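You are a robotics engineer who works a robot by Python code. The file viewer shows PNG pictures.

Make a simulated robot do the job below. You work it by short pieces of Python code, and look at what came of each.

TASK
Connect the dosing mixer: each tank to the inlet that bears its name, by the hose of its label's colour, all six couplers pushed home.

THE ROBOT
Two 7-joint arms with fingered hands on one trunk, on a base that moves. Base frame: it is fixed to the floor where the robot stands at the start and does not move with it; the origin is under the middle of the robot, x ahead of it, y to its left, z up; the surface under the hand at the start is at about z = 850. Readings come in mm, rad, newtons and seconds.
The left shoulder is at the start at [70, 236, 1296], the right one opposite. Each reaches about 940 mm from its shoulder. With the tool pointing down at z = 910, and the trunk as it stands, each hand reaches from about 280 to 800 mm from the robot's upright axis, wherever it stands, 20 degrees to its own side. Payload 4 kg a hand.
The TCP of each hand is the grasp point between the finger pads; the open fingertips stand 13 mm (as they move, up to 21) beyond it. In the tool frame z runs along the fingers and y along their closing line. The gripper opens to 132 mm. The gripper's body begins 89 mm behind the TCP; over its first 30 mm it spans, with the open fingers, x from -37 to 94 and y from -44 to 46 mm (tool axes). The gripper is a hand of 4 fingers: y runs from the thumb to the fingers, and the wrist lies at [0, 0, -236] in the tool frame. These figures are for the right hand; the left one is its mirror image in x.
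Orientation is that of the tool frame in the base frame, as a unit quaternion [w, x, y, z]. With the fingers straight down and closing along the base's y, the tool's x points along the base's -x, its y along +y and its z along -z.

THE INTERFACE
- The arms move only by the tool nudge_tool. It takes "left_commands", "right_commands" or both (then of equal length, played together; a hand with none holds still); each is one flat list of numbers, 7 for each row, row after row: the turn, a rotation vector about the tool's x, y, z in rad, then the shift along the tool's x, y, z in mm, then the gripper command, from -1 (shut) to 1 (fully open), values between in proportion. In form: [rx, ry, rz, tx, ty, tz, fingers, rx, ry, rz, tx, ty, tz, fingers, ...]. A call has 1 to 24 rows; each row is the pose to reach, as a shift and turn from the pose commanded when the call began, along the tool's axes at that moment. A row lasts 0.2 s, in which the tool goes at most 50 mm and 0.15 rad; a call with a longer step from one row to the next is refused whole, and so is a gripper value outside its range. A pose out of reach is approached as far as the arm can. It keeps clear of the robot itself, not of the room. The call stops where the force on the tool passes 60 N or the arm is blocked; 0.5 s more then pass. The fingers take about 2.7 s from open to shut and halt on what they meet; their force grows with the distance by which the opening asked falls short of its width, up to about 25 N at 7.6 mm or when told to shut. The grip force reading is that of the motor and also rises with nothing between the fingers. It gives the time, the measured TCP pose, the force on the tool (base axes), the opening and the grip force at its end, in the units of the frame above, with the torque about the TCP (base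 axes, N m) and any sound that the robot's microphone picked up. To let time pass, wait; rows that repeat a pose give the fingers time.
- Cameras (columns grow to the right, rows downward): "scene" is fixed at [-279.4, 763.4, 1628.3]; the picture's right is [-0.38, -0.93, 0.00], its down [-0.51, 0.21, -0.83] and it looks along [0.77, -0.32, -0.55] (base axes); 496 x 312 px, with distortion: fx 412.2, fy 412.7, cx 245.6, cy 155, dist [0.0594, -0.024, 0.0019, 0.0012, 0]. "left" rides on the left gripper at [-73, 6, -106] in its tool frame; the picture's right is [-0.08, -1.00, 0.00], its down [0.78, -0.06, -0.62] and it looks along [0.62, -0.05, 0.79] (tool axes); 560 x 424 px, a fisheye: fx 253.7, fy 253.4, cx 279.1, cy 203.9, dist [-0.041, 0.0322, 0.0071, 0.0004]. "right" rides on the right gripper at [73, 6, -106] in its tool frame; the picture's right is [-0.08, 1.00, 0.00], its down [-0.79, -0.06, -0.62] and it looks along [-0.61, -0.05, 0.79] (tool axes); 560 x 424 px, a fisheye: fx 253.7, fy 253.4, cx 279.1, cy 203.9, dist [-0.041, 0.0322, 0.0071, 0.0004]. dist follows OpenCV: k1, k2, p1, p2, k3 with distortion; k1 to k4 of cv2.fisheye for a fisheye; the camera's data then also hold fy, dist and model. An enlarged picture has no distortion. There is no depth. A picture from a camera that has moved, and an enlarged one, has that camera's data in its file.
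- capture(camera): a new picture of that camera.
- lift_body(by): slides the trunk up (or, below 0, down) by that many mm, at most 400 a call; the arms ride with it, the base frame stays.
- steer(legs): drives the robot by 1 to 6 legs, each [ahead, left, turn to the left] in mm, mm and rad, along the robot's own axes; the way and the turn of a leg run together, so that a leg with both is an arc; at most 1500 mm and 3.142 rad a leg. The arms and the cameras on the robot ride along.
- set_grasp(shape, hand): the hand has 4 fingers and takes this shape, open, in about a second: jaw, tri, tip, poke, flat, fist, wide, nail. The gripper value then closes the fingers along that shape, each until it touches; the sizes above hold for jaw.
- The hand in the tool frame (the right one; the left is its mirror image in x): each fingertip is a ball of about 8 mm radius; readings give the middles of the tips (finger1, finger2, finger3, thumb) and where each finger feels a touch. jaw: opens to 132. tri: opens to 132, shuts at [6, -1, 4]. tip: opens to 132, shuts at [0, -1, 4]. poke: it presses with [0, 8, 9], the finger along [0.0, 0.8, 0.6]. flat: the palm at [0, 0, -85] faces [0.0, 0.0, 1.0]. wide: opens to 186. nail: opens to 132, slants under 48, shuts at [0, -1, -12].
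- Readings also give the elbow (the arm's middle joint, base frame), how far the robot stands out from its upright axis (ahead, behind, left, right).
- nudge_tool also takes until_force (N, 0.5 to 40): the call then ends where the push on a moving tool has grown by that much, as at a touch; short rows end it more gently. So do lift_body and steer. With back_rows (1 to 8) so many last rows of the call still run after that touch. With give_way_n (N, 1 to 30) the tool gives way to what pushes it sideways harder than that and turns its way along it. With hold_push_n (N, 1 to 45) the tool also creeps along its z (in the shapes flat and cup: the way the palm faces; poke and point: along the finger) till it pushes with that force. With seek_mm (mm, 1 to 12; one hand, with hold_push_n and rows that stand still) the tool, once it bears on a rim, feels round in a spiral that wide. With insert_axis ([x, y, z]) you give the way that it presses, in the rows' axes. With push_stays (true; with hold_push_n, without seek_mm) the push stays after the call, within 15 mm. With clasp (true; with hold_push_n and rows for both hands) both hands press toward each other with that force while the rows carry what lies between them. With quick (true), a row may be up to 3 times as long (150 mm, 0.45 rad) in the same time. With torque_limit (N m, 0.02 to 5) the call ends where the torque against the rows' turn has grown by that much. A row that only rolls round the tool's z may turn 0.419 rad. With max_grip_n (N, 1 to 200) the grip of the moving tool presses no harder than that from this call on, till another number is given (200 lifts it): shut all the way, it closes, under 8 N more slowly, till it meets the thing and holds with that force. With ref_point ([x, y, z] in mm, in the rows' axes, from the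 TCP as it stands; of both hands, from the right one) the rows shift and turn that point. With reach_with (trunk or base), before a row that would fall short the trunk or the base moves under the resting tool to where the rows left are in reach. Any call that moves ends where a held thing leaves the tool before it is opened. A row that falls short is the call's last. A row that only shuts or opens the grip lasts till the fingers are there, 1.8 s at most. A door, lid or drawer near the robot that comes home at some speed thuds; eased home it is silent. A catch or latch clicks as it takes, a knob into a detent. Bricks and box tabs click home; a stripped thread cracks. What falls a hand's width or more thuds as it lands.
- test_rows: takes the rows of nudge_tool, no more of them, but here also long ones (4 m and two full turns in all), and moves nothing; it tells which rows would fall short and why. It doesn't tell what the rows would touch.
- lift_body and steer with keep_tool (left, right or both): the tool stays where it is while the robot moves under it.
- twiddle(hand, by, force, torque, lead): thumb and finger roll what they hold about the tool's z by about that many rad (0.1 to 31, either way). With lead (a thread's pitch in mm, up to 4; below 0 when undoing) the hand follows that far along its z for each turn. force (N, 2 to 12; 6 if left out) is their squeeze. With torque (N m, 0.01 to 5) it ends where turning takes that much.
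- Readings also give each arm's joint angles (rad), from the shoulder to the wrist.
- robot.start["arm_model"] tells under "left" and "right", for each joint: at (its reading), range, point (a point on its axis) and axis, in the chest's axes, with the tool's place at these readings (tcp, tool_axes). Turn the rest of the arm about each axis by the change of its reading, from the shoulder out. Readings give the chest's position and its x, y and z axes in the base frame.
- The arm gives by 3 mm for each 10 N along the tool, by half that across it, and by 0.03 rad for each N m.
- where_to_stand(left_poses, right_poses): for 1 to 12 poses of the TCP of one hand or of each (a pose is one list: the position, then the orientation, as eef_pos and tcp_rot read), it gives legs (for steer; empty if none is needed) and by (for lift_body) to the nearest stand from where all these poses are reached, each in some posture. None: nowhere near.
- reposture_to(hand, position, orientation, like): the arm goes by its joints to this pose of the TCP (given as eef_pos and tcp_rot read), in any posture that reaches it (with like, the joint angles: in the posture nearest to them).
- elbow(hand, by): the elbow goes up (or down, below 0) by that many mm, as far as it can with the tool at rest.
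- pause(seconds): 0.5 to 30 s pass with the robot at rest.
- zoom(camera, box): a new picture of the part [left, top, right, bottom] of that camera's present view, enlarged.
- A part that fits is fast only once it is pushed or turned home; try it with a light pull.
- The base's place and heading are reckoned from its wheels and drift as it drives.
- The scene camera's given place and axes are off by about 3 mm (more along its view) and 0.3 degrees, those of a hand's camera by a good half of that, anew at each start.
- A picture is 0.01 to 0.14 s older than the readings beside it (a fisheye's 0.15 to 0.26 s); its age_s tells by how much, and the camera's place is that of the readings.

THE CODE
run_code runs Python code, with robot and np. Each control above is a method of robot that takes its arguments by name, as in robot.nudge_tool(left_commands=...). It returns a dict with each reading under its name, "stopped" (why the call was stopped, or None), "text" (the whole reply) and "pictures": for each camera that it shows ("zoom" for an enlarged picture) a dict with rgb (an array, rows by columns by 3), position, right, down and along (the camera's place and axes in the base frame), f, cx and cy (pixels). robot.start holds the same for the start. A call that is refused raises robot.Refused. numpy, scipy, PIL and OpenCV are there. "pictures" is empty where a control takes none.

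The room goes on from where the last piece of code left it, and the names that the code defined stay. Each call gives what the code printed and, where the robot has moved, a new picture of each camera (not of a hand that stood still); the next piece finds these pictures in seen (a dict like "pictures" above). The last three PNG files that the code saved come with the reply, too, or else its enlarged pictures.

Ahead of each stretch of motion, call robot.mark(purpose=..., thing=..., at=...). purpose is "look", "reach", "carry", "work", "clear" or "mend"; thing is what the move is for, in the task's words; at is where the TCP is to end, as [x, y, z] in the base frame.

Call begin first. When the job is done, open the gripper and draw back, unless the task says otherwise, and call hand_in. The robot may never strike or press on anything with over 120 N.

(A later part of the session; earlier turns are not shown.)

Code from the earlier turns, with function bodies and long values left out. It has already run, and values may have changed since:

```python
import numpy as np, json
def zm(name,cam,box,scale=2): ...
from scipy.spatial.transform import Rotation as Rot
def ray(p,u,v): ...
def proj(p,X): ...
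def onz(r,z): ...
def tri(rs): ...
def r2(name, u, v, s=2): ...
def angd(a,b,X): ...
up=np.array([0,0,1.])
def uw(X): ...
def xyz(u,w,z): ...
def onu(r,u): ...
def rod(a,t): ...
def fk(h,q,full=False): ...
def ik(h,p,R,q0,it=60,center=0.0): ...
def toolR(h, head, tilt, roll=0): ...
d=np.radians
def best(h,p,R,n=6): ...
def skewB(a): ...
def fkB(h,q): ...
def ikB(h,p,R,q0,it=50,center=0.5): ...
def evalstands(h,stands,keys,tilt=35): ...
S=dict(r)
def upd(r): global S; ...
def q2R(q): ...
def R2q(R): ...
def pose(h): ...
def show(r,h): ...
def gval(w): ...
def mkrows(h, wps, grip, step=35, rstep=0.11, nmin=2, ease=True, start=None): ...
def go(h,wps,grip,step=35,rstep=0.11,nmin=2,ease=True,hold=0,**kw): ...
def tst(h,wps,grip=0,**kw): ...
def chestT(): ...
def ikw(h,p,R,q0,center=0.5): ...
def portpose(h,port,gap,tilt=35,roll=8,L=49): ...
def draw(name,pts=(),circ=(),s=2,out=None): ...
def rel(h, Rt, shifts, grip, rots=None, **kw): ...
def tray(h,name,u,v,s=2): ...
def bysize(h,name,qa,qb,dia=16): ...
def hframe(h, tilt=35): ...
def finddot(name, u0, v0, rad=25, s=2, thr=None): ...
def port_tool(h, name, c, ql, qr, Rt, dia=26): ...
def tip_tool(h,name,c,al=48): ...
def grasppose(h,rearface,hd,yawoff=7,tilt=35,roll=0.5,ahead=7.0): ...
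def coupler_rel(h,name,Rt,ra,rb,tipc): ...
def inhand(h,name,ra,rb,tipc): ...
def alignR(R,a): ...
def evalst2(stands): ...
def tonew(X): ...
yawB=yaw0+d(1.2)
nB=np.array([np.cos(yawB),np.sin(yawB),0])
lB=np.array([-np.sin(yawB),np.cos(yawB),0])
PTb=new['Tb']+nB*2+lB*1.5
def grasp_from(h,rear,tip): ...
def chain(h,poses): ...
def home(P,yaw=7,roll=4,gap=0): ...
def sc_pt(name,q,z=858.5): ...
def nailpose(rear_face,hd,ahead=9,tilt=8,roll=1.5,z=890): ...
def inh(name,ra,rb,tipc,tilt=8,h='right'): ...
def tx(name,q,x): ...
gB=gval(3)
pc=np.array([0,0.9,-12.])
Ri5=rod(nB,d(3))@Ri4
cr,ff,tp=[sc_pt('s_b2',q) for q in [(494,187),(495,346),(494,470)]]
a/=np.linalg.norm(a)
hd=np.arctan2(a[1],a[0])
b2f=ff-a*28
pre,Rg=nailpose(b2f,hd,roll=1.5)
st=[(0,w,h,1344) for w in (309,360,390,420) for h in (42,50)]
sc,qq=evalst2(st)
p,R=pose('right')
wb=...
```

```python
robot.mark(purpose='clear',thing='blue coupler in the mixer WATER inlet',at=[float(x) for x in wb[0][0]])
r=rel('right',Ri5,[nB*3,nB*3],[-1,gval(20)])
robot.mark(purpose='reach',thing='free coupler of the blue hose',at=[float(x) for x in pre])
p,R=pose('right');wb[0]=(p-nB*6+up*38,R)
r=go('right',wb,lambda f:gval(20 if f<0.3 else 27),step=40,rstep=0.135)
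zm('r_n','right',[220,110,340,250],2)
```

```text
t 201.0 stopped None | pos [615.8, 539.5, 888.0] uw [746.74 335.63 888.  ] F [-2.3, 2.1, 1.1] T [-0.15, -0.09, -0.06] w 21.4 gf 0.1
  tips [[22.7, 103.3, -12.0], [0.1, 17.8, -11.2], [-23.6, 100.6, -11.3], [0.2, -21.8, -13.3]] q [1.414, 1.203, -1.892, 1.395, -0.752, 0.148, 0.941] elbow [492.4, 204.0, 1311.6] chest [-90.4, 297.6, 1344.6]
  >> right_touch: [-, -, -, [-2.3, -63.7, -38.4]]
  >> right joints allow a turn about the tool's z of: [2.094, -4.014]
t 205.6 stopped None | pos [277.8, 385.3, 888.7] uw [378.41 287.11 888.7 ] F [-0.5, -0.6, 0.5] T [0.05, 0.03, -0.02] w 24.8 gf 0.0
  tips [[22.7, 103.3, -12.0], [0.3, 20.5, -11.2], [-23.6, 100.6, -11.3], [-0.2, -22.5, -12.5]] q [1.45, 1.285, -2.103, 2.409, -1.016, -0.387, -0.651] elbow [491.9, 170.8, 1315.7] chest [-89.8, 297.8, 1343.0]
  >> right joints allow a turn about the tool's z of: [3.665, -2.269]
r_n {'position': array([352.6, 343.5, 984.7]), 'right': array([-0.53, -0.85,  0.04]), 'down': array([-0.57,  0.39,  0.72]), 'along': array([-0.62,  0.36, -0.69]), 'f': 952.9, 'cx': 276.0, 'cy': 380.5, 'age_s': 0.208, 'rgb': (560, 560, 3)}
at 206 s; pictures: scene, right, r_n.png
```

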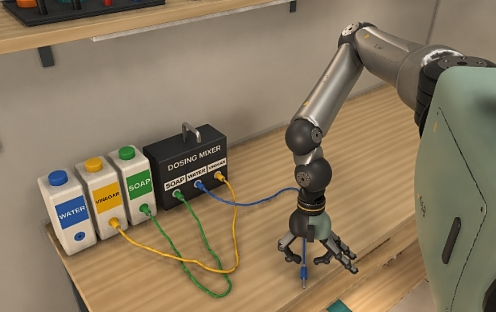

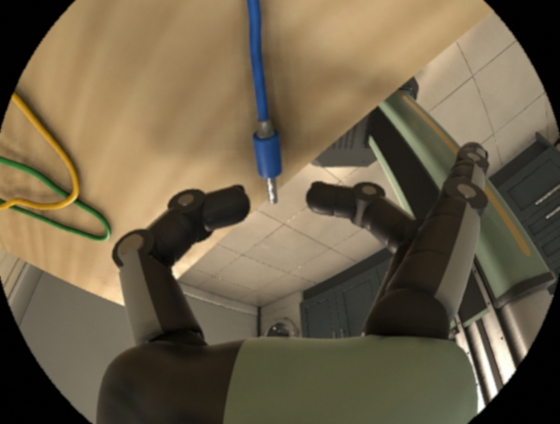

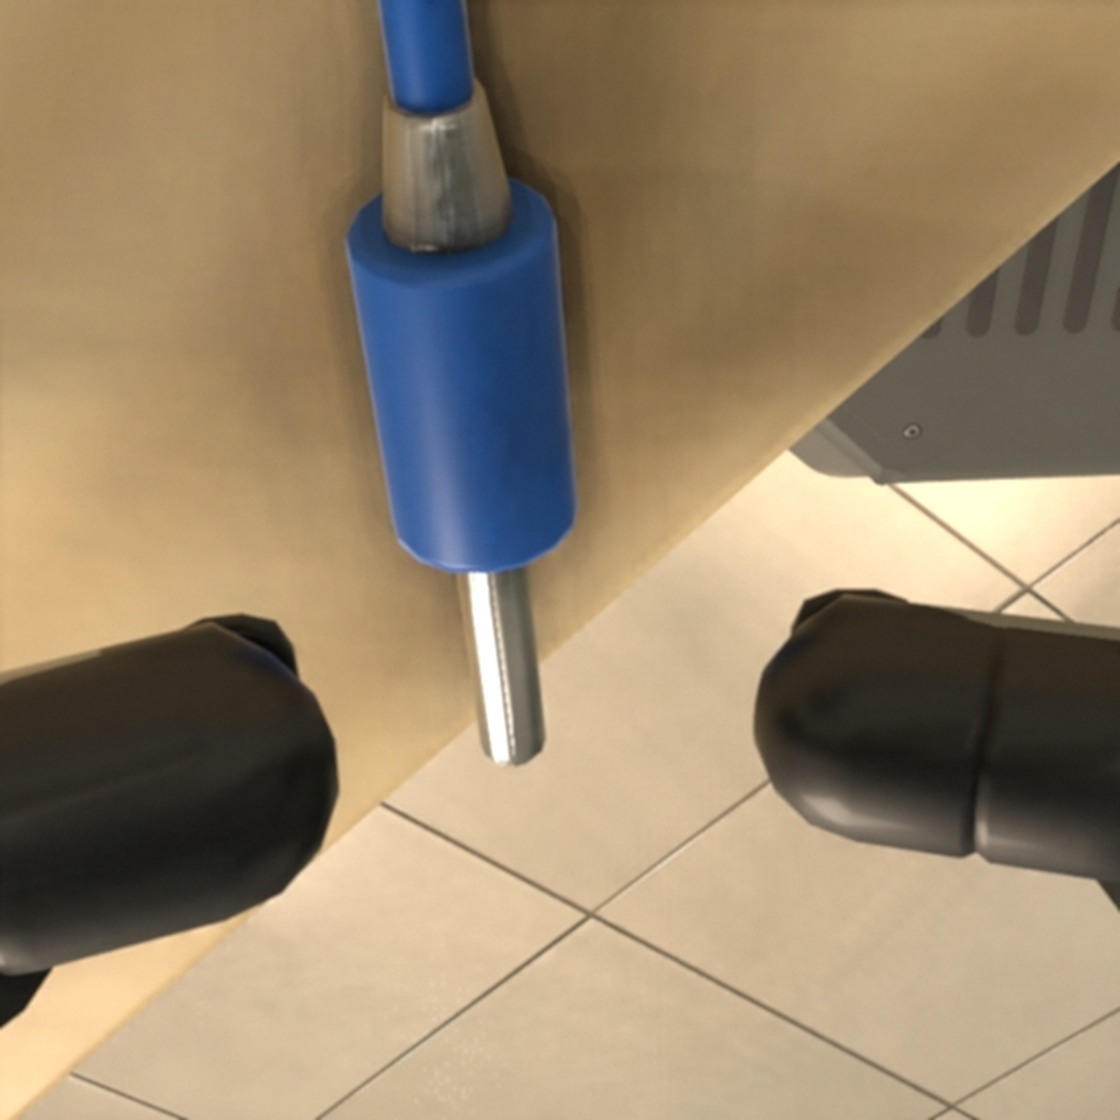

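```python
Rw,a=coupler_rel('right','r_n',Rg,(345,246),(556,214),(512,744))
print('hd',np.degrees(hd), 'measured',np.degrees(np.arctan2(a[1],a[0])))
sh=Rw+a*8.5-Rg@np.array([0,0.6,-12]);left=np.cross(up,a);print('sh ahead',sh@a,'left',sh@left)
assert abs(sh@a)<8 and abs(sh@left)<8 and abs(np.degrees(np.arctan2(a[1],a[0])-hd))<3
s0=sh.copy();s0[2]=0
robot.mark(purpose='reach',thing='free coupler of the blue hose',at=[float(x) for x in (pose('right')[0]+s0)[:2]]+[847.5])
zs=[5,12,19,26,32,36,38.5,40,41.2,42.4,43.6,44.8,46]
r=rel('right',Rg,[s0*min(1,(i+1)/3)-up*z for i,z in enumerate(zs)],gval(27),until_force=2.5)
zm('r_n2','right',[225,150,335,260],2)
```

```text
rear rel [ 12.82  -2.92 -27.85] len 51.76510039285459 heading 151.93328730785714 abs z 860.8549534486339
hd 152.37972708012174 measured 151.93328730785714
sh ahead -2.515968518486996 left -3.732542298986355
t 208.9 stopped stopped in row 13 (right hand): the force on the tool changed by as much as was asked; the commanded pose now lies on the row's line, as far along as the tool got | pos [282.8, 387.7, 847.7] uw [383.89 287.94 847.7 ] F [-0.7, 0.2, 0.9] T [0.0, -0.02, -0.01] w 26.8 gf 0.1
  tips [[22.7, 103.3, -12.0], [0.3, 20.5, -11.2], [-23.6, 100.6, -11.3], [-0.1, -23.4, -12.4]] q [1.342, 1.234, -2.122, 2.297, -0.89, -0.429, -0.752] elbow [490.5, 184.4, 1297.2] chest [-89.7, 297.7, 1342.9]
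  >> right_touch: [-, -, -, [5.6, -17.4, -2.8]]
  >> right joints allow a turn about the tool's z of: [3.665, -2.269]
  >> stopped in row 13 (right hand): the force on the tool changed by as much as was asked; the commanded pose now lies on the row's line, as far along as the tool got
r_n2 {'position': array([358.3, 344.6, 941.7]), 'right': array([-0.53, -0.85,  0.04]), 'down': array([-0.57,  0.39,  0.72]), 'along': array([-0.62,  0.36, -0.69]), 'f': 1244.0, 'cx': 275.1, 'cy': 274.2, 'age_s': 0.196, 'rgb': (560, 560, 3)}
at 209 s; pictures: scene, right, r_n2.png
```

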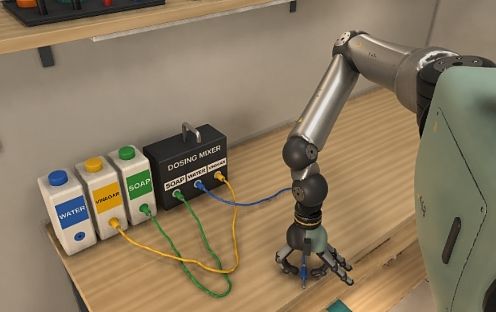

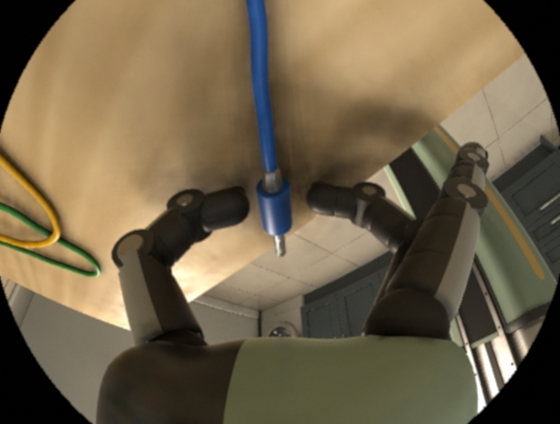

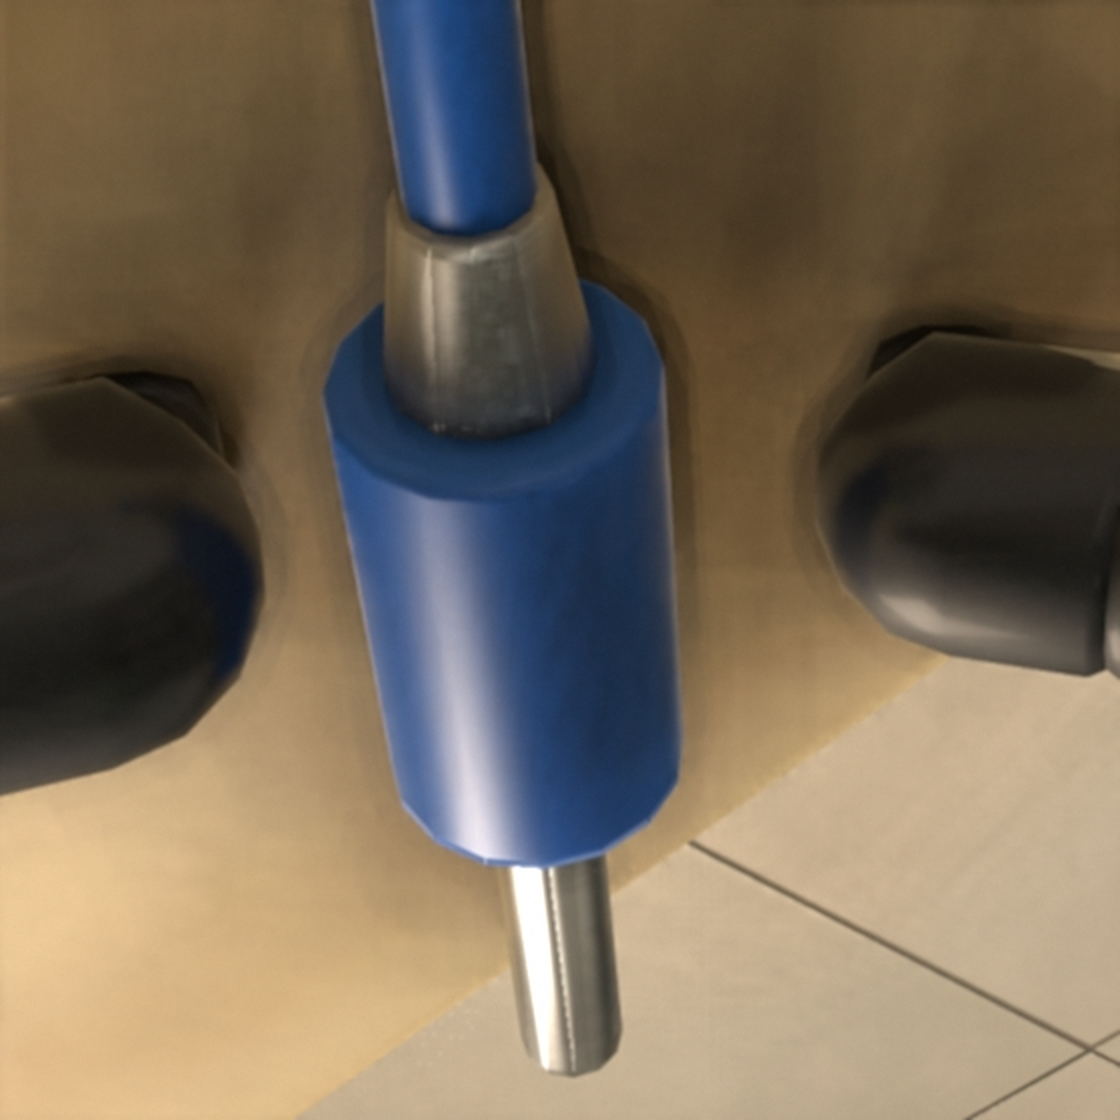

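```python
s=-left*0.9+a*1.2
r=rel('right',Rg,[s,s,s,s],[gval(27),gB,gB,gB])
zm('r_n3','right',[225,150,335,260],2)
```

```text
t 210.9 stopped None | pos [282.2, 390.6, 847.3] uw [384.17 290.89 847.3 ] F [0.4, -0.3, -0.6] T [-0.03, -0.01, 0.01] w 10.1 gf 24.1
  tips [[22.9, 86.3, -1.2], [0.2, 11.2, -12.5], [-22.8, 87.3, 0.6], [-0.5, -15.9, -13.8]] q [1.34, 1.229, -2.121, 2.293, -0.89, -0.429, -0.749] elbow [490.4, 187.4, 1296.4] chest [-89.7, 297.8, 1343.0]
  >> left_mean force: [-0.12, -0.08, -0.05]
  >> right_mean force: [0.0, -0.41, 0.05]
  >> right_touch: [-, [0.0, 5.7, -11.6], -, [0.1, -9.8, -13.4]]
  >> right joints allow a turn about the tool's z of: [3.665, -2.269]
r_n3 {'position': array([357.5, 347.1, 941.7]), 'right': array([-0.53, -0.85,  0.04]), 'down': array([-0.57,  0.39,  0.72]), 'along': array([-0.62,  0.36, -0.69]), 'f': 1244.0, 'cx': 275.1, 'cy': 274.2, 'age_s': 0.194, 'rgb': (560, 560, 3)}
at 211 s; pictures: scene, right, r_n3.png
```

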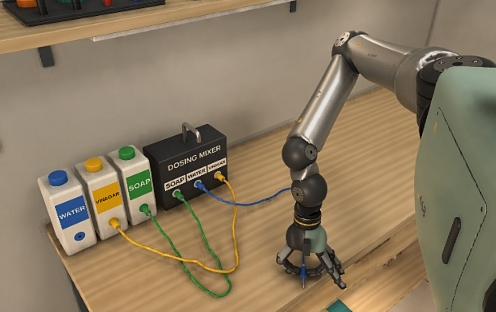

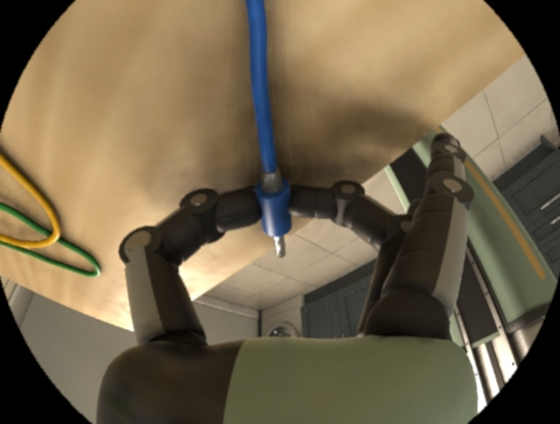

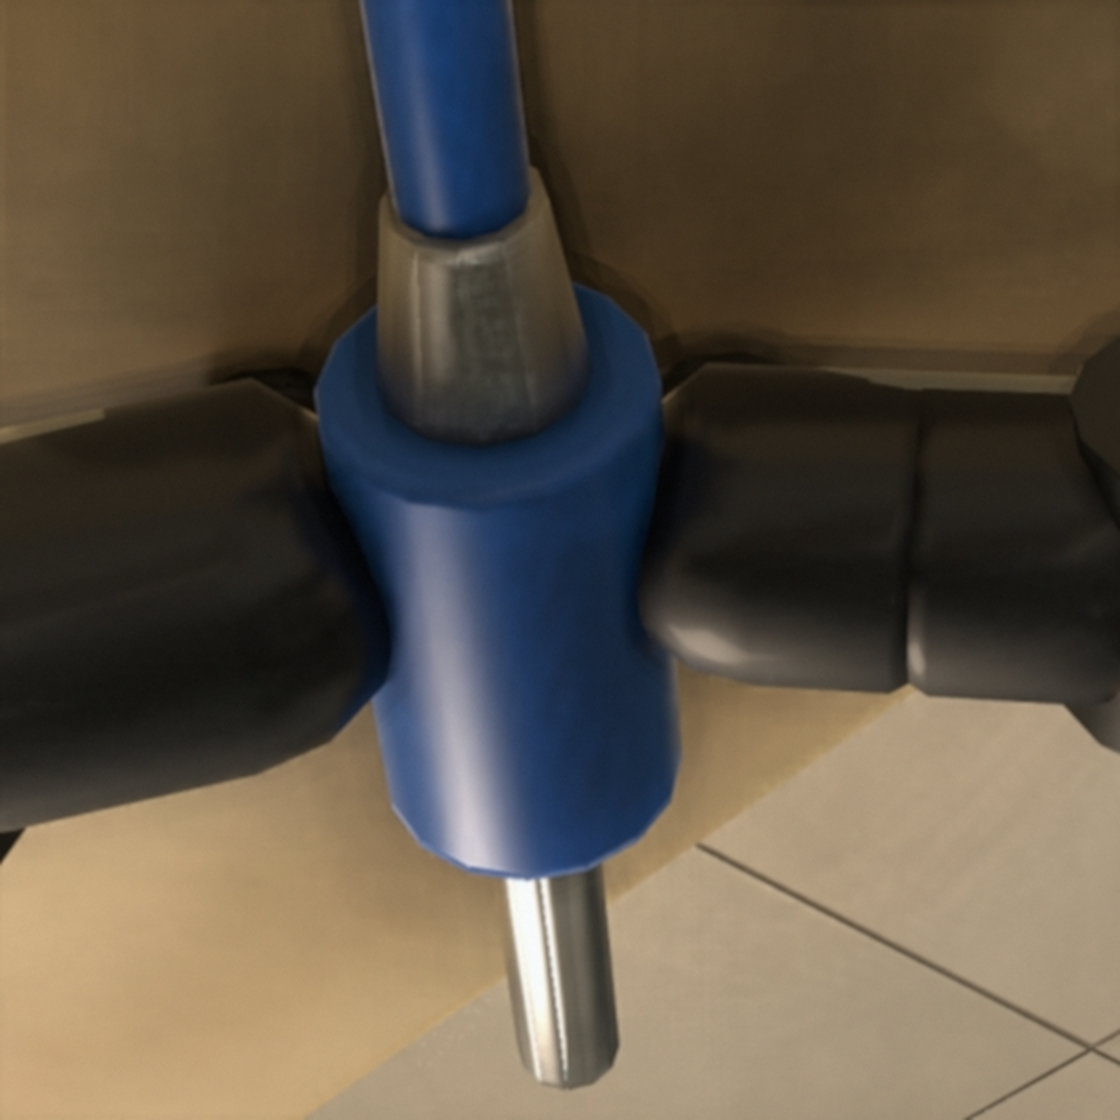

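```python
TT,aT=inh('r_n3',(315,402),(661,378),(567,1056))
Ri=alignR(toolR('right',yawB,d(8),d(3)),aT)
p,R=pose('right')
w1=(p+up*26+a*2,R)
w2=(xyz(425,385,912),toolR('right',hd-d(35),d(8),d(3)))
w3=(xyz(515,500,925),toolR('right',yawB+d(55),d(8),d(3)))
wb=[w1,w2,w3]
r=tst('right',wb,gB,step=35,rstep=0.115)
```

```text
rel. pads: rear [-8.45 -0.32  0.63] tip [44.25 -0.67  0.77] yaw(y) -0.4 pitch 0.2
15 rows: every row is in reach
right fingertips at the last pose, as now bent (base frame): [[255.0, 633.0, 929.0], [334.0, 630.0, 939.0], [269.0, 676.0, 934.0], [360.0, 621.0, 939.0]]
at 211 s; pictures: scene
```

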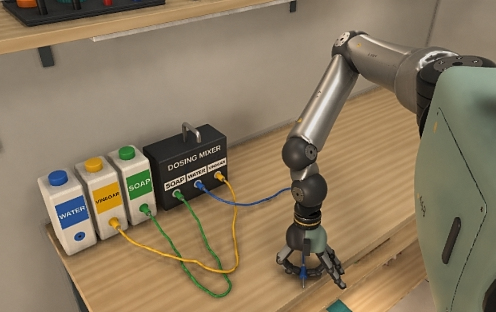

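```python
P=PTb;tgt=P-nB*21-Ri@TT;print(tgt,uw(tgt))
robot.mark(purpose='carry',thing='blue hose coupler to the WATER tank',at=[float(x) for x in tgt])
r=go('right',wb,gB,step=35,rstep=0.115)
assert r['stopped'] is None and r['right_gripper_width']>7
hb=S['robot x, y, heading'][2]-yawB
r=robot.steer(legs=[[float(80*np.sin(hb)),float(80*np.cos(hb)),0.0]]);show(r,'right');print(r['robot x, y, heading'])
p,R=pose('right')
wb=[(xyz(600,655,915),toolR('right',yawB+d(20),d(8),d(3))),(tgt-nB*40+up*7,Ri),(tgt,Ri)]
r=tst('right',wb,gB,step=35,rstep=0.115)
chain('right',[wb[0],(tgt,Ri),(tgt+nB*25,Ri),(tgt+nB*50,Ri)])
```

```text
[489.78 853.99 887.  ] [718.29 673.23 887.  ]
t 215.1 stopped None | pos [345.1, 627.0, 925.4] uw [513.51 498.53 925.4 ] F [0.2, -0.1, 0.0] T [0.03, -0.03, 0.01] w 9.2 gf 20.8
  tips [[22.8, 78.6, 3.4], [0.2, 11.2, -12.5], [-22.8, 87.3, 0.6], [-0.5, -15.9, -13.8]] q [1.496, 0.806, -1.829, 1.888, -1.148, -0.223, 0.817] elbow [480.3, 341.3, 1315.4] chest [-90.3, 298.9, 1346.4]
  >> right_touch: [-, [0.2, 6.3, -11.7], -, [-0.3, -9.2, -12.8]]
  >> right joints allow a turn about the tool's z of: [2.269, -4.014]
t 216.8 stopped None | pos [319.9, 706.5, 926.1] uw [512.68 581.92 926.1 ] F [0.5, 0.0, -0.7] T [-0.04, -0.02, 0.02] w 9.2 gf 21.5
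  tips [[22.8, 78.6, 3.4], [0.2, 11.2, -12.5], [-22.8, 87.3, 0.6], [-0.5, -15.9, -13.8]] q [1.496, 0.803, -1.827, 1.881, -1.154, -0.215, 0.817] elbow [456.1, 420.0, 1319.0] chest [-113.5, 377.3, 1346.9]
  >> right_touch: [-, [0.7, 6.0, -11.9], -, [0.1, -9.3, -13.1]]
[-113.0, 370.6, 1.03]
12 rows: every row is in reach
right fingertips at the last pose, as now bent (base frame): [[447.0, 920.0, 885.0], [487.0, 861.0, 900.0], [488.0, 941.0, 895.0], [495.0, 835.0, 900.0]]
right hand would fall short: row 4 (row 4: joint 3 at its end (1 is at the shoulder); short by 11.0 mm and 0.0 rad; another posture of the arm reaches the last pose; with reach_with the robot looks for a place from which the rows are in reach)
right fingertips at the last pose, as now bent (base frame): [[495.0, 934.0, 885.0], [535.0, 876.0, 900.0], [535.0, 956.0, 895.0], [543.0, 850.0, 900.0]]
at 217 s; pictures: scene, right, left
```

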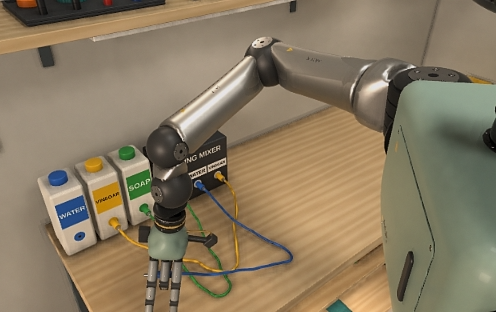

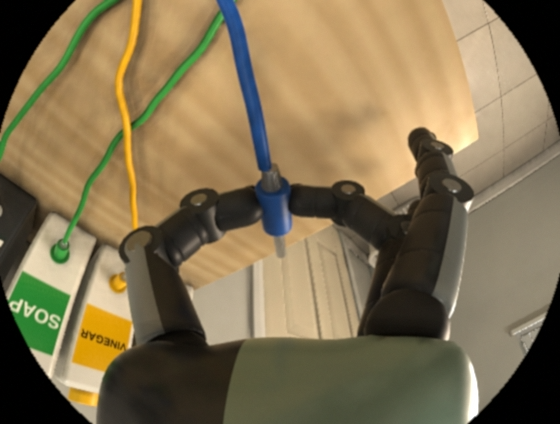

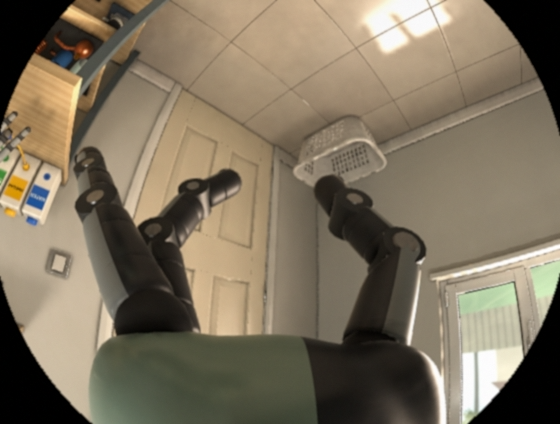

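```python
Ri4=rod(up,d(4))@Ri
chain('right',[wb[0],(tgt,Ri),(tgt+nB*15,Ri),(tgt+nB*28,Ri),(tgt+nB*33,Ri),(tgt+nB*12,Ri4),(tgt+nB*25,Ri4),(tgt+nB*35,Ri4),(tgt+nB*40,Ri4),(tgt+nB*44,Ri4),(tgt+nB*48,Ri4),(tgt+nB*52,Ri4)])
zm('r_n4','right',[225,165,335,275],2)
```

```text
right hand would fall short: row 10, 11, 12 (row 10: joint 3 at its end (1 is at the shoulder); short by 3.0 mm and 0.0 rad; another posture of the arm reaches the last pose; with reach_with the robot looks for a place from which the rows are in reach)
right fingertips at the last pose, as now bent (base frame): [[492.0, 932.0, 885.0], [536.0, 876.0, 900.0], [531.0, 956.0, 895.0], [546.0, 851.0, 900.0]]
r_n4 {'position': array([ 294. ,  621.1, 1020.3]), 'right': array([-0.92,  0.38,  0.06]), 'down': array([0.3 , 0.63, 0.72]), 'along': array([ 0.23,  0.68, -0.69]), 'f': 1231.6, 'cx': 275.1, 'cy': 195.4, 'age_s': 0.192, 'rgb': (560, 560, 3)}
at 218 s; pictures: scene, r_n4.png
```

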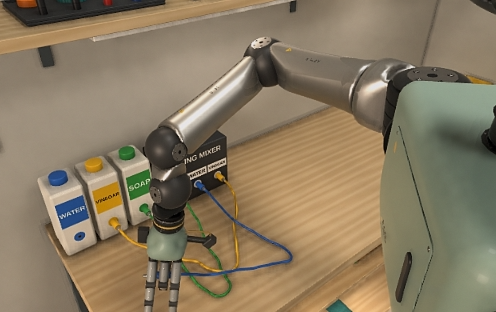

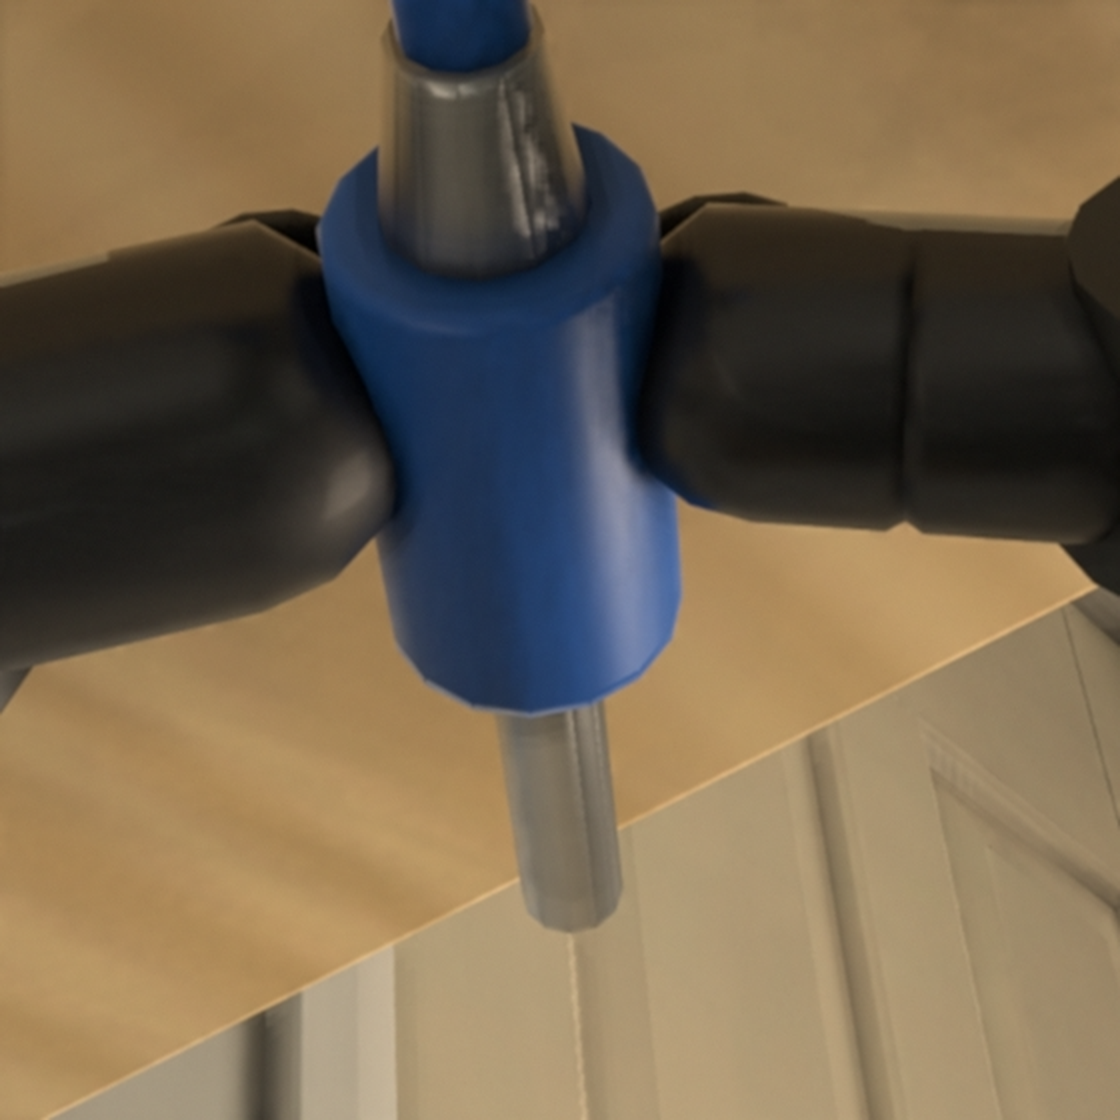

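```python
r=robot.steer(legs=[[float(45*np.sin(hb)),float(45*np.cos(hb)),0.0]]);show(r,'right');print(r['robot x, y, heading'])
TT,aT=inh('r_n4',(317,243),(660,213),(571,901))
Ri=alignR(toolR('right',yawB,d(8),d(3)),aT);Ri4=rod(up,d(4))@Ri
tgt=P-nB*21-Ri@TT
wb=[(xyz(605,664,913),toolR('right',yawB+d(18),d(8),d(3))),(tgt-nB*40+up*7,Ri),(tgt,Ri)]
r=tst('right',wb,-1,step=35,rstep=0.115)
chain('right',[wb[0],(tgt,Ri),(tgt+nB*15,Ri),(tgt+nB*33,Ri),(tgt+nB*12,Ri4),(tgt+nB*25,Ri4),(tgt+nB*40,Ri4),(tgt+nB*48,Ri4),(tgt+nB*56,Ri4)])
```

```text
t 219.6 stopped None | pos [308.0, 750.3, 925.4] uw [514.12 627.29 925.4 ] F [0.4, 1.0, 0.1] T [0.0, 0.0, 0.0] w 9.2 gf 21.1
  tips [[22.8, 78.6, 3.4], [0.2, 11.2, -12.5], [-22.8, 87.3, 0.6], [-0.5, -15.9, -13.8]] q [1.496, 0.801, -1.827, 1.88, -1.154, -0.213, 0.815] elbow [441.3, 463.8, 1318.4] chest [-125.5, 421.7, 1346.2]
  >> right_touch: [-, [0.4, 5.9, -12.5], -, [-0.3, -9.0, -12.4]]
[-125.3, 416.5, 1.036]
rel. pads: rear [-8.83 -0.29  0.66] tip [43.86 -0.41  1.55] yaw(y) -0.1 pitch 1.0
12 rows: every row is in reach
right fingertips at the last pose, as now bent (base frame): [[446.0, 920.0, 886.0], [486.0, 861.0, 900.0], [487.0, 941.0, 895.0], [494.0, 835.0, 901.0]]
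every row is in reach
right fingertips at the last pose, as now bent (base frame): [[495.0, 933.0, 886.0], [539.0, 877.0, 900.0], [535.0, 957.0, 895.0], [549.0, 851.0, 901.0]]
at 220 s; pictures: scene, right, left
```

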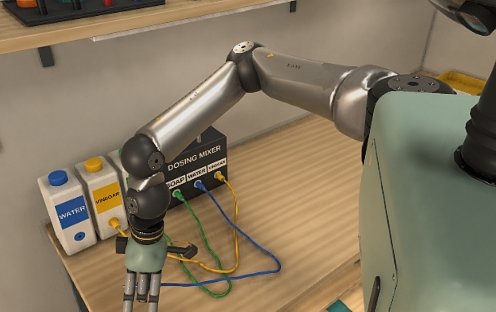

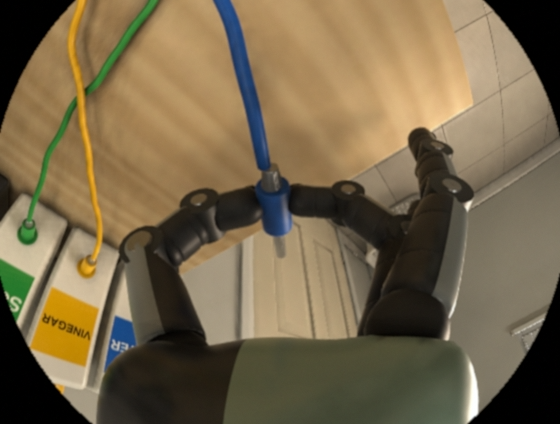

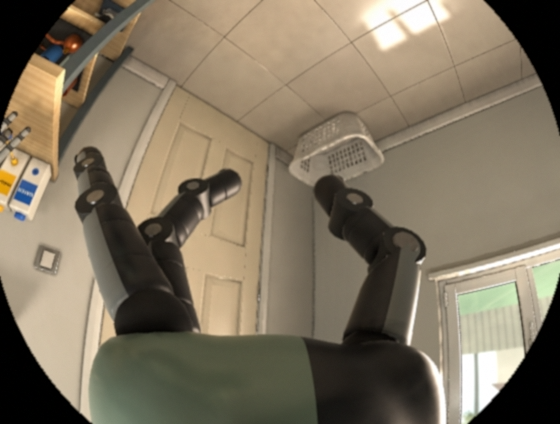

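```python
r=go('right',wb,-1,step=33,rstep=0.11)
zm('r_i','right',[225,165,335,275],2)
```

```text
t 224.0 stopped None | pos [491.2, 851.3, 888.0] uw [718.86 670.24 888.  ] F [0.9, 0.2, -0.3] T [-0.01, -0.05, 0.03] w 9.3 gf 24.7
  tips [[22.8, 78.6, 3.4], [0.2, 11.2, -12.5], [-22.8, 87.3, 0.6], [-0.5, -15.9, -13.8]] q [1.408, 0.475, -1.794, 0.86, -1.147, -0.01, 1.155] elbow [387.4, 560.1, 1286.9] chest [-125.2, 418.5, 1347.5]
  >> right_touch: [-, [0.7, 6.3, -11.1], -, [-0.3, -8.9, -13.2]]
  >> right joints allow a turn about the tool's z of: [2.094, -4.538]
r_i {'position': array([407.8, 825.6, 982.5]), 'right': array([-0.22,  0.97,  0.06]), 'down': array([0.7 , 0.11, 0.7 ]), 'along': array([ 0.68,  0.2 , -0.71]), 'f': 1231.6, 'cx': 275.1, 'cy': 195.4, 'age_s': 0.207, 'rgb': (560, 560, 3)}
at 224 s; pictures: scene, right, r_i.png
```

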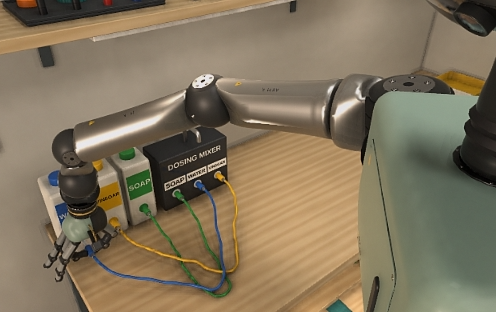

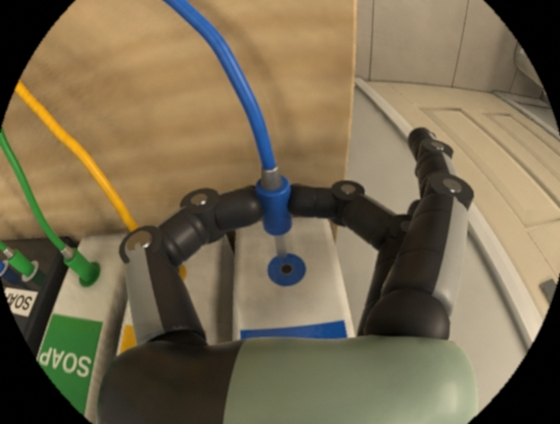

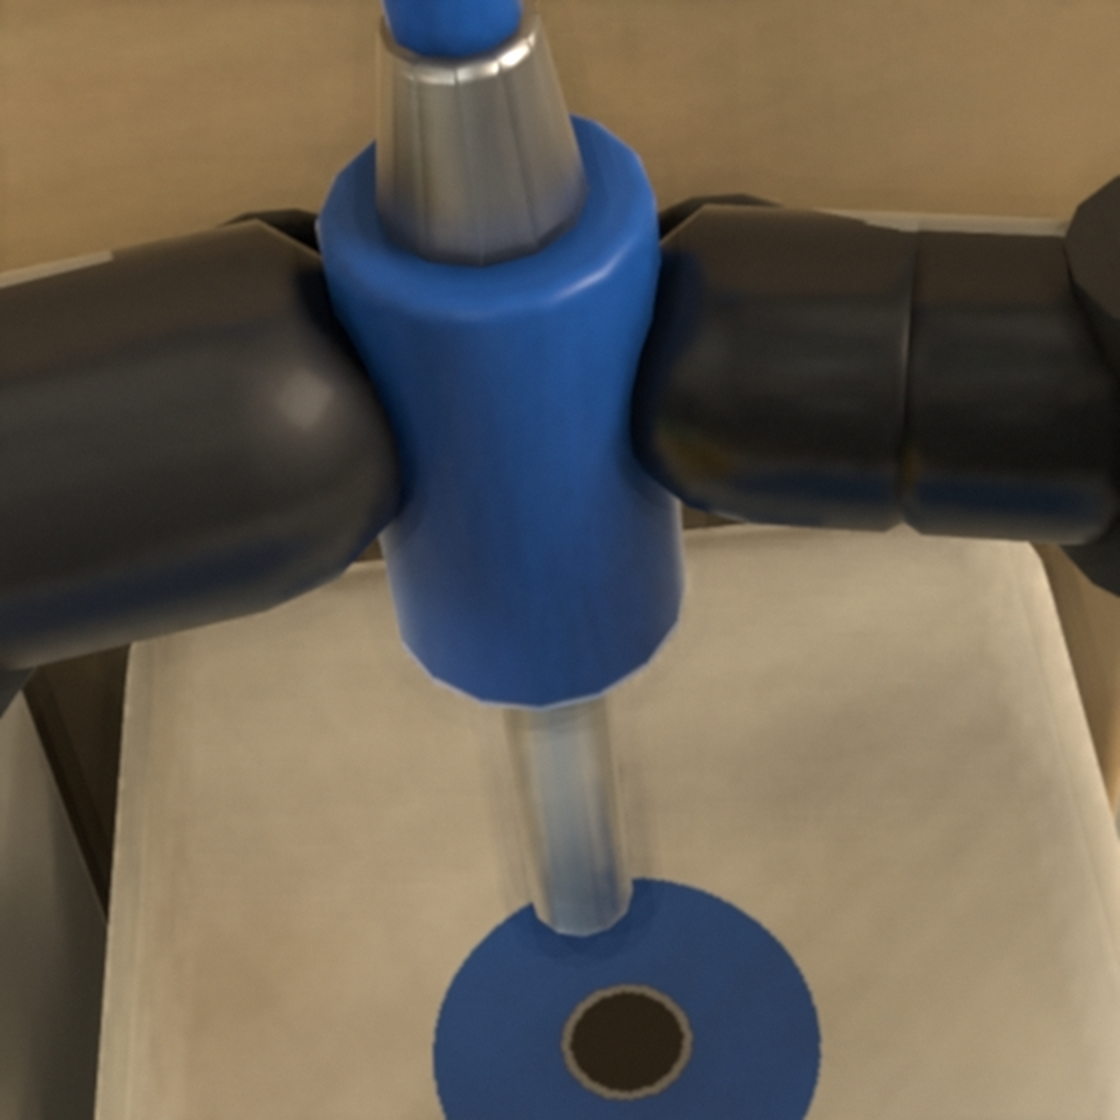

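```python
TT,aT=inh('r_i',(316,232),(657,200),(581,903))
for dia in (26,25.4,25):
    Pt=port_tool('right','r_i',(627,1042),(433,1054),(821,1031),Ri,dia)
    dv=Ri@(Pt-TT);print(dia,'ahead',dv@nB,'left',dv@lB,'up',dv[2],' hole uw',uw(pose('right')[0]+Ri@Pt))
v=Ri@aT;print('axis',np.degrees(v@lB),np.degrees(v[2]))
```

```text
rel. pads: rear [-8.82 -0.38 -0.14] tip [43.84  0.18  1.74] yaw(y) 0.6 pitch 2.0
26 ahead 23.950147106233512 left 1.8510854393763694 up -4.550919050905883  hole uw [785.21 671.69 896.35]
25.4 ahead 20.54862146734203 left 1.8590400371186335 up -2.573580313083454  hole uw [781.81 671.7  898.33]
25 ahead 18.280937708081055 left 1.8643431022801449 up -1.2553544878685292  hole uw [779.54 671.7  899.64]
axis 0.6817195721192131 1.1087400523814972
at 224 s; pictures: none, as the robot has not moved
```

```python
Rn=alignR(Ri,aT)
rv=Rot.from_matrix(Rn@Ri.T).as_rotvec();print(np.degrees(rv))
off=lB*1.9-up*1.5+Ri@TT-Rn@TT;print(off)
robot.mark(purpose='work',thing='blue coupler into the WATER tank port',at=[float(x) for x in pose('right')[0]+off+nB*28])
ds=[3,7,11,15,18.5,21,23.5,26,28,30,32]
fr=[min(1,(i+1)/3) for i in range(len(ds))]
r=rel('right',Ri,[off*f+nB*x for f,x in zip(fr,ds)],-1,rots=[rv*f for f in fr],until_force=9)
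Ri=Rn
zm('r_i2','right',[225,165,335,275],2)
```

```text
[-0.32  1.06 -0.68]
[-0.93  2.23 -0.68]
t 227.1 stopped stopped in row 11 (right hand): the force on the tool changed by as much as was asked; the commanded pose now lies on the row's line, as far along as the tool got | pos [515.7, 862.4, 887.6] uw [745.54 673.68 887.6 ] F [-2.0, -1.5, 1.3] T [0.02, -0.07, -0.01] w 9.7 gf 25.0
  tips [[22.8, 78.6, 3.4], [0.2, 11.2, -12.5], [-22.8, 87.3, 0.6], [-0.5, -15.9, -13.8]] q [1.396, 0.337, -1.85, 0.527, -1.147, 0.14, 1.018] elbow [353.1, 593.9, 1275.3] chest [-125.7, 418.0, 1346.5]
  >> right_touch: [-, [0.2, 5.9, -11.1], -, [0.1, -8.7, -13.4]]
  >> right joints allow a turn about the tool's z of: [2.443, -4.538]
  >> stopped in row 11 (right hand): the force on the tool changed by as much as was asked; the commanded pose now lies on the row's line, as far along as the tool got
r_i2 {'position': array([435.7, 839.2, 984.7]), 'right': array([-0.21,  0.98,  0.06]), 'down': array([0.71, 0.11, 0.69]), 'along': array([ 0.67,  0.19, -0.72]), 'f': 1231.6, 'cx': 275.1, 'cy': 195.4, 'age_s': 0.192, 'rgb': (560, 560, 3)}
at 227 s; pictures: scene, right, r_i2.png
```

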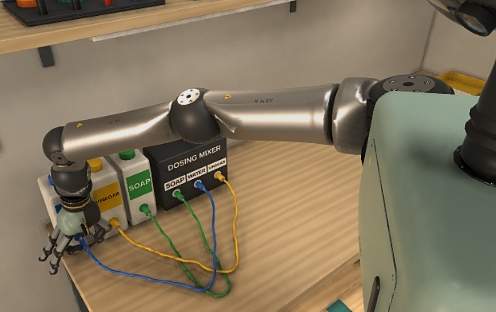

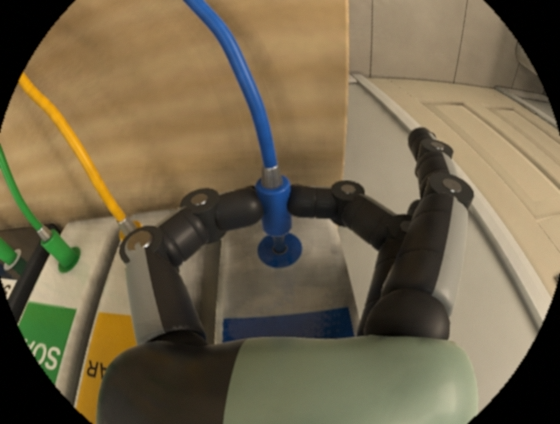

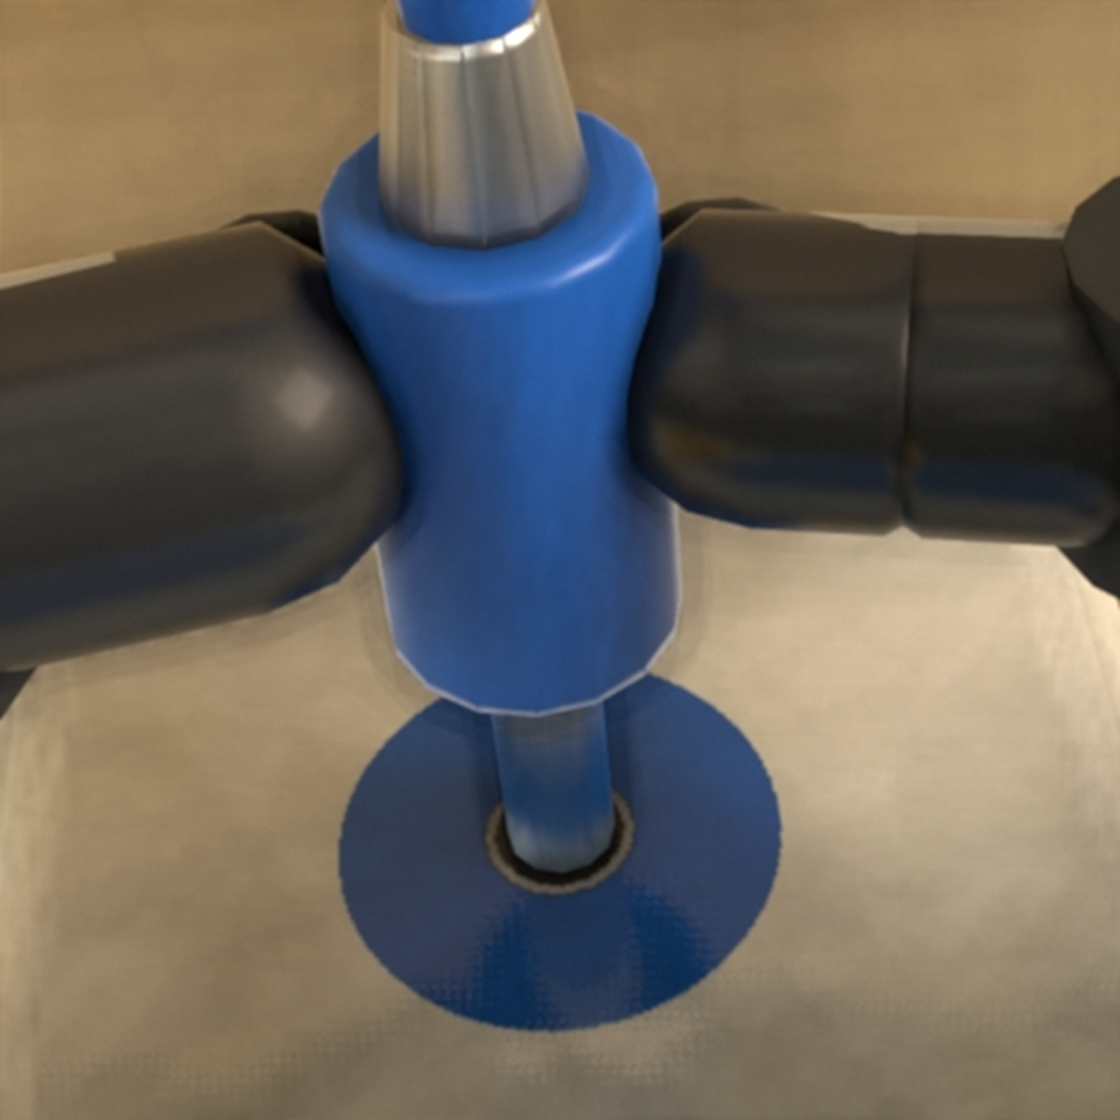

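```python
robot.mark(purpose='work',thing='blue coupler in the WATER tank: shift the pinch to its rear cone',at=[float(x) for x in pose('right')[0]-nB*17])
s1=-nB*1.0
s2=-nB*17.8-lB*0.6
r=rel('right',Ri,[s1,s1,(s1+s2)/2,s2],[-1,gval(22),gval(22),gval(22)],rots=[up*0,up*0,up*d(1),up*d(2)])
Ri4=rod(up,d(2))@Ri
zm('r_i4','right',[225,150,335,260],2)
p,R=pose('right')
chain('right',[(p+nB*x,Ri4) for x in (10,20,27,30,33,36,39)])
```

```text
t 229.3 stopped None | pos [500.0, 856.1, 887.2] uw [728.68 672.26 887.2 ] F [0.3, 0.3, 0.3] T [0.02, -0.01, -0.02] w 22.8 gf 0.1
  tips [[23.0, 102.4, -10.8], [-0.2, 19.2, -10.9], [-22.9, 98.5, -8.3], [-0.3, -20.6, -12.4]] q [1.401, 0.415, -1.805, 0.716, -1.155, 0.054, 1.065] elbow [372.6, 576.6, 1283.7] chest [-125.2, 418.5, 1346.5]
  >> right joints allow a turn about the tool's z of: [2.269, -4.538]
r_i4 {'position': array([420.9, 830.8, 985. ]), 'right': array([-0.24,  0.97,  0.06]), 'down': array([0.71, 0.13, 0.69]), 'along': array([ 0.66,  0.21, -0.72]), 'f': 1244.0, 'cx': 275.1, 'cy': 274.2, 'age_s': 0.213, 'rgb': (560, 560, 3)}
every row is in reach
right fingertips at the last pose, as now bent (base frame): [[482.0, 956.0, 902.0], [530.0, 884.0, 899.0], [527.0, 967.0, 903.0], [543.0, 846.0, 898.0]]
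at 229 s; pictures: scene, right, r_i4.png
```

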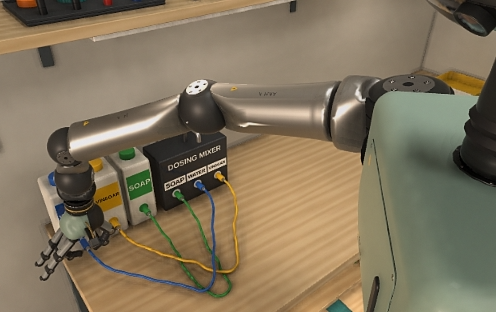

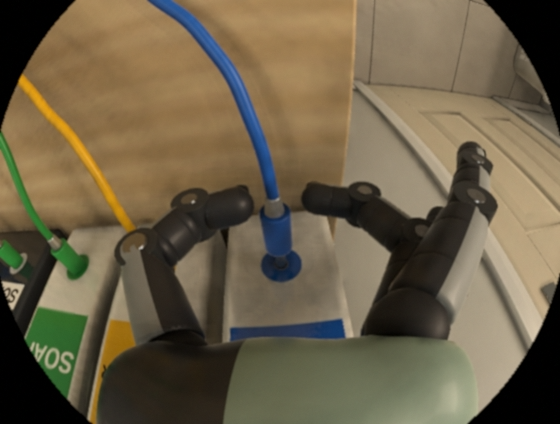

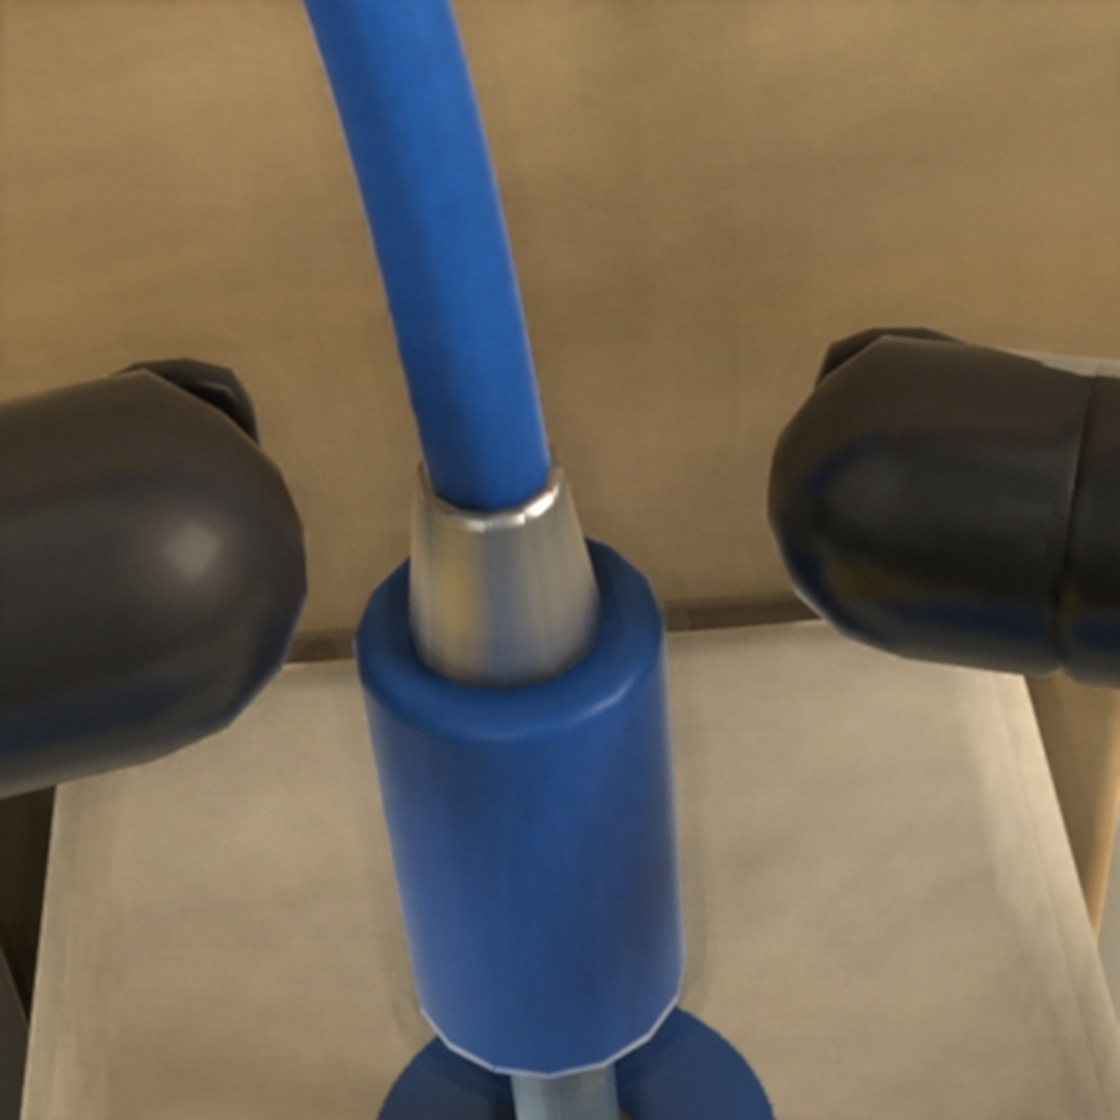

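```python
Rr=bysize('right','r_i4',(355,652),(665,622),15)
dv=Ri4@(Rr-pc);print('rear rel pads: ahead',dv@nB,'left',dv@lB,'up',dv[2])
s=-nB*np.clip(6.4-dv@nB,-1.5,2)+lB*np.clip(dv@lB,-0.8,0.8)+up*np.clip(dv[2],-0.8,0.8);print(s@nB,s@lB,s[2])
r=rel('right',Ri4,[s,s,s],[gval(22),-1,-1])
zm('r_i5','right',[225,150,335,260],2)
```

```text
rear rel pads: ahead 8.115430506115173 left -1.5162418117724725 up -0.1986589191390415
1.5 -0.8 -0.1986589191390415
t 231.2 stopped None | pos [500.9, 855.5, 886.7] uw [729.37 671.42 886.7 ] F [-1.5, -1.8, -0.1] T [0.02, -0.06, -0.06] w 5.5 gf 18.7
  tips [[23.4, 88.5, -3.1], [0.1, 8.5, -11.8], [-23.5, 88.9, -2.0], [0.3, -13.6, -12.6]] q [1.401, 0.419, -1.805, 0.716, -1.154, 0.054, 1.063] elbow [375.7, 576.0, 1286.4] chest [-125.5, 418.4, 1346.5]
  >> left_mean force: [-0.14, -0.16, -0.14]
  >> right_mean force: [-1.69, -1.14, 0.16]
  >> right_touch: [-, [-2.1, 2.8, -13.5], -, [-3.1, -7.4, -12.5]]
  >> right joints allow a turn about the tool's z of: [2.269, -4.538]
r_i5 {'position': array([420.2, 829.9, 984. ]), 'right': array([-0.24,  0.97,  0.06]), 'down': array([0.71, 0.13, 0.69]), 'along': array([ 0.66,  0.2 , -0.72]), 'f': 1244.0, 'cx': 275.1, 'cy': 274.2, 'age_s': 0.208, 'rgb': (560, 560, 3)}
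at 231 s; pictures: scene, right, r_i5.png
```

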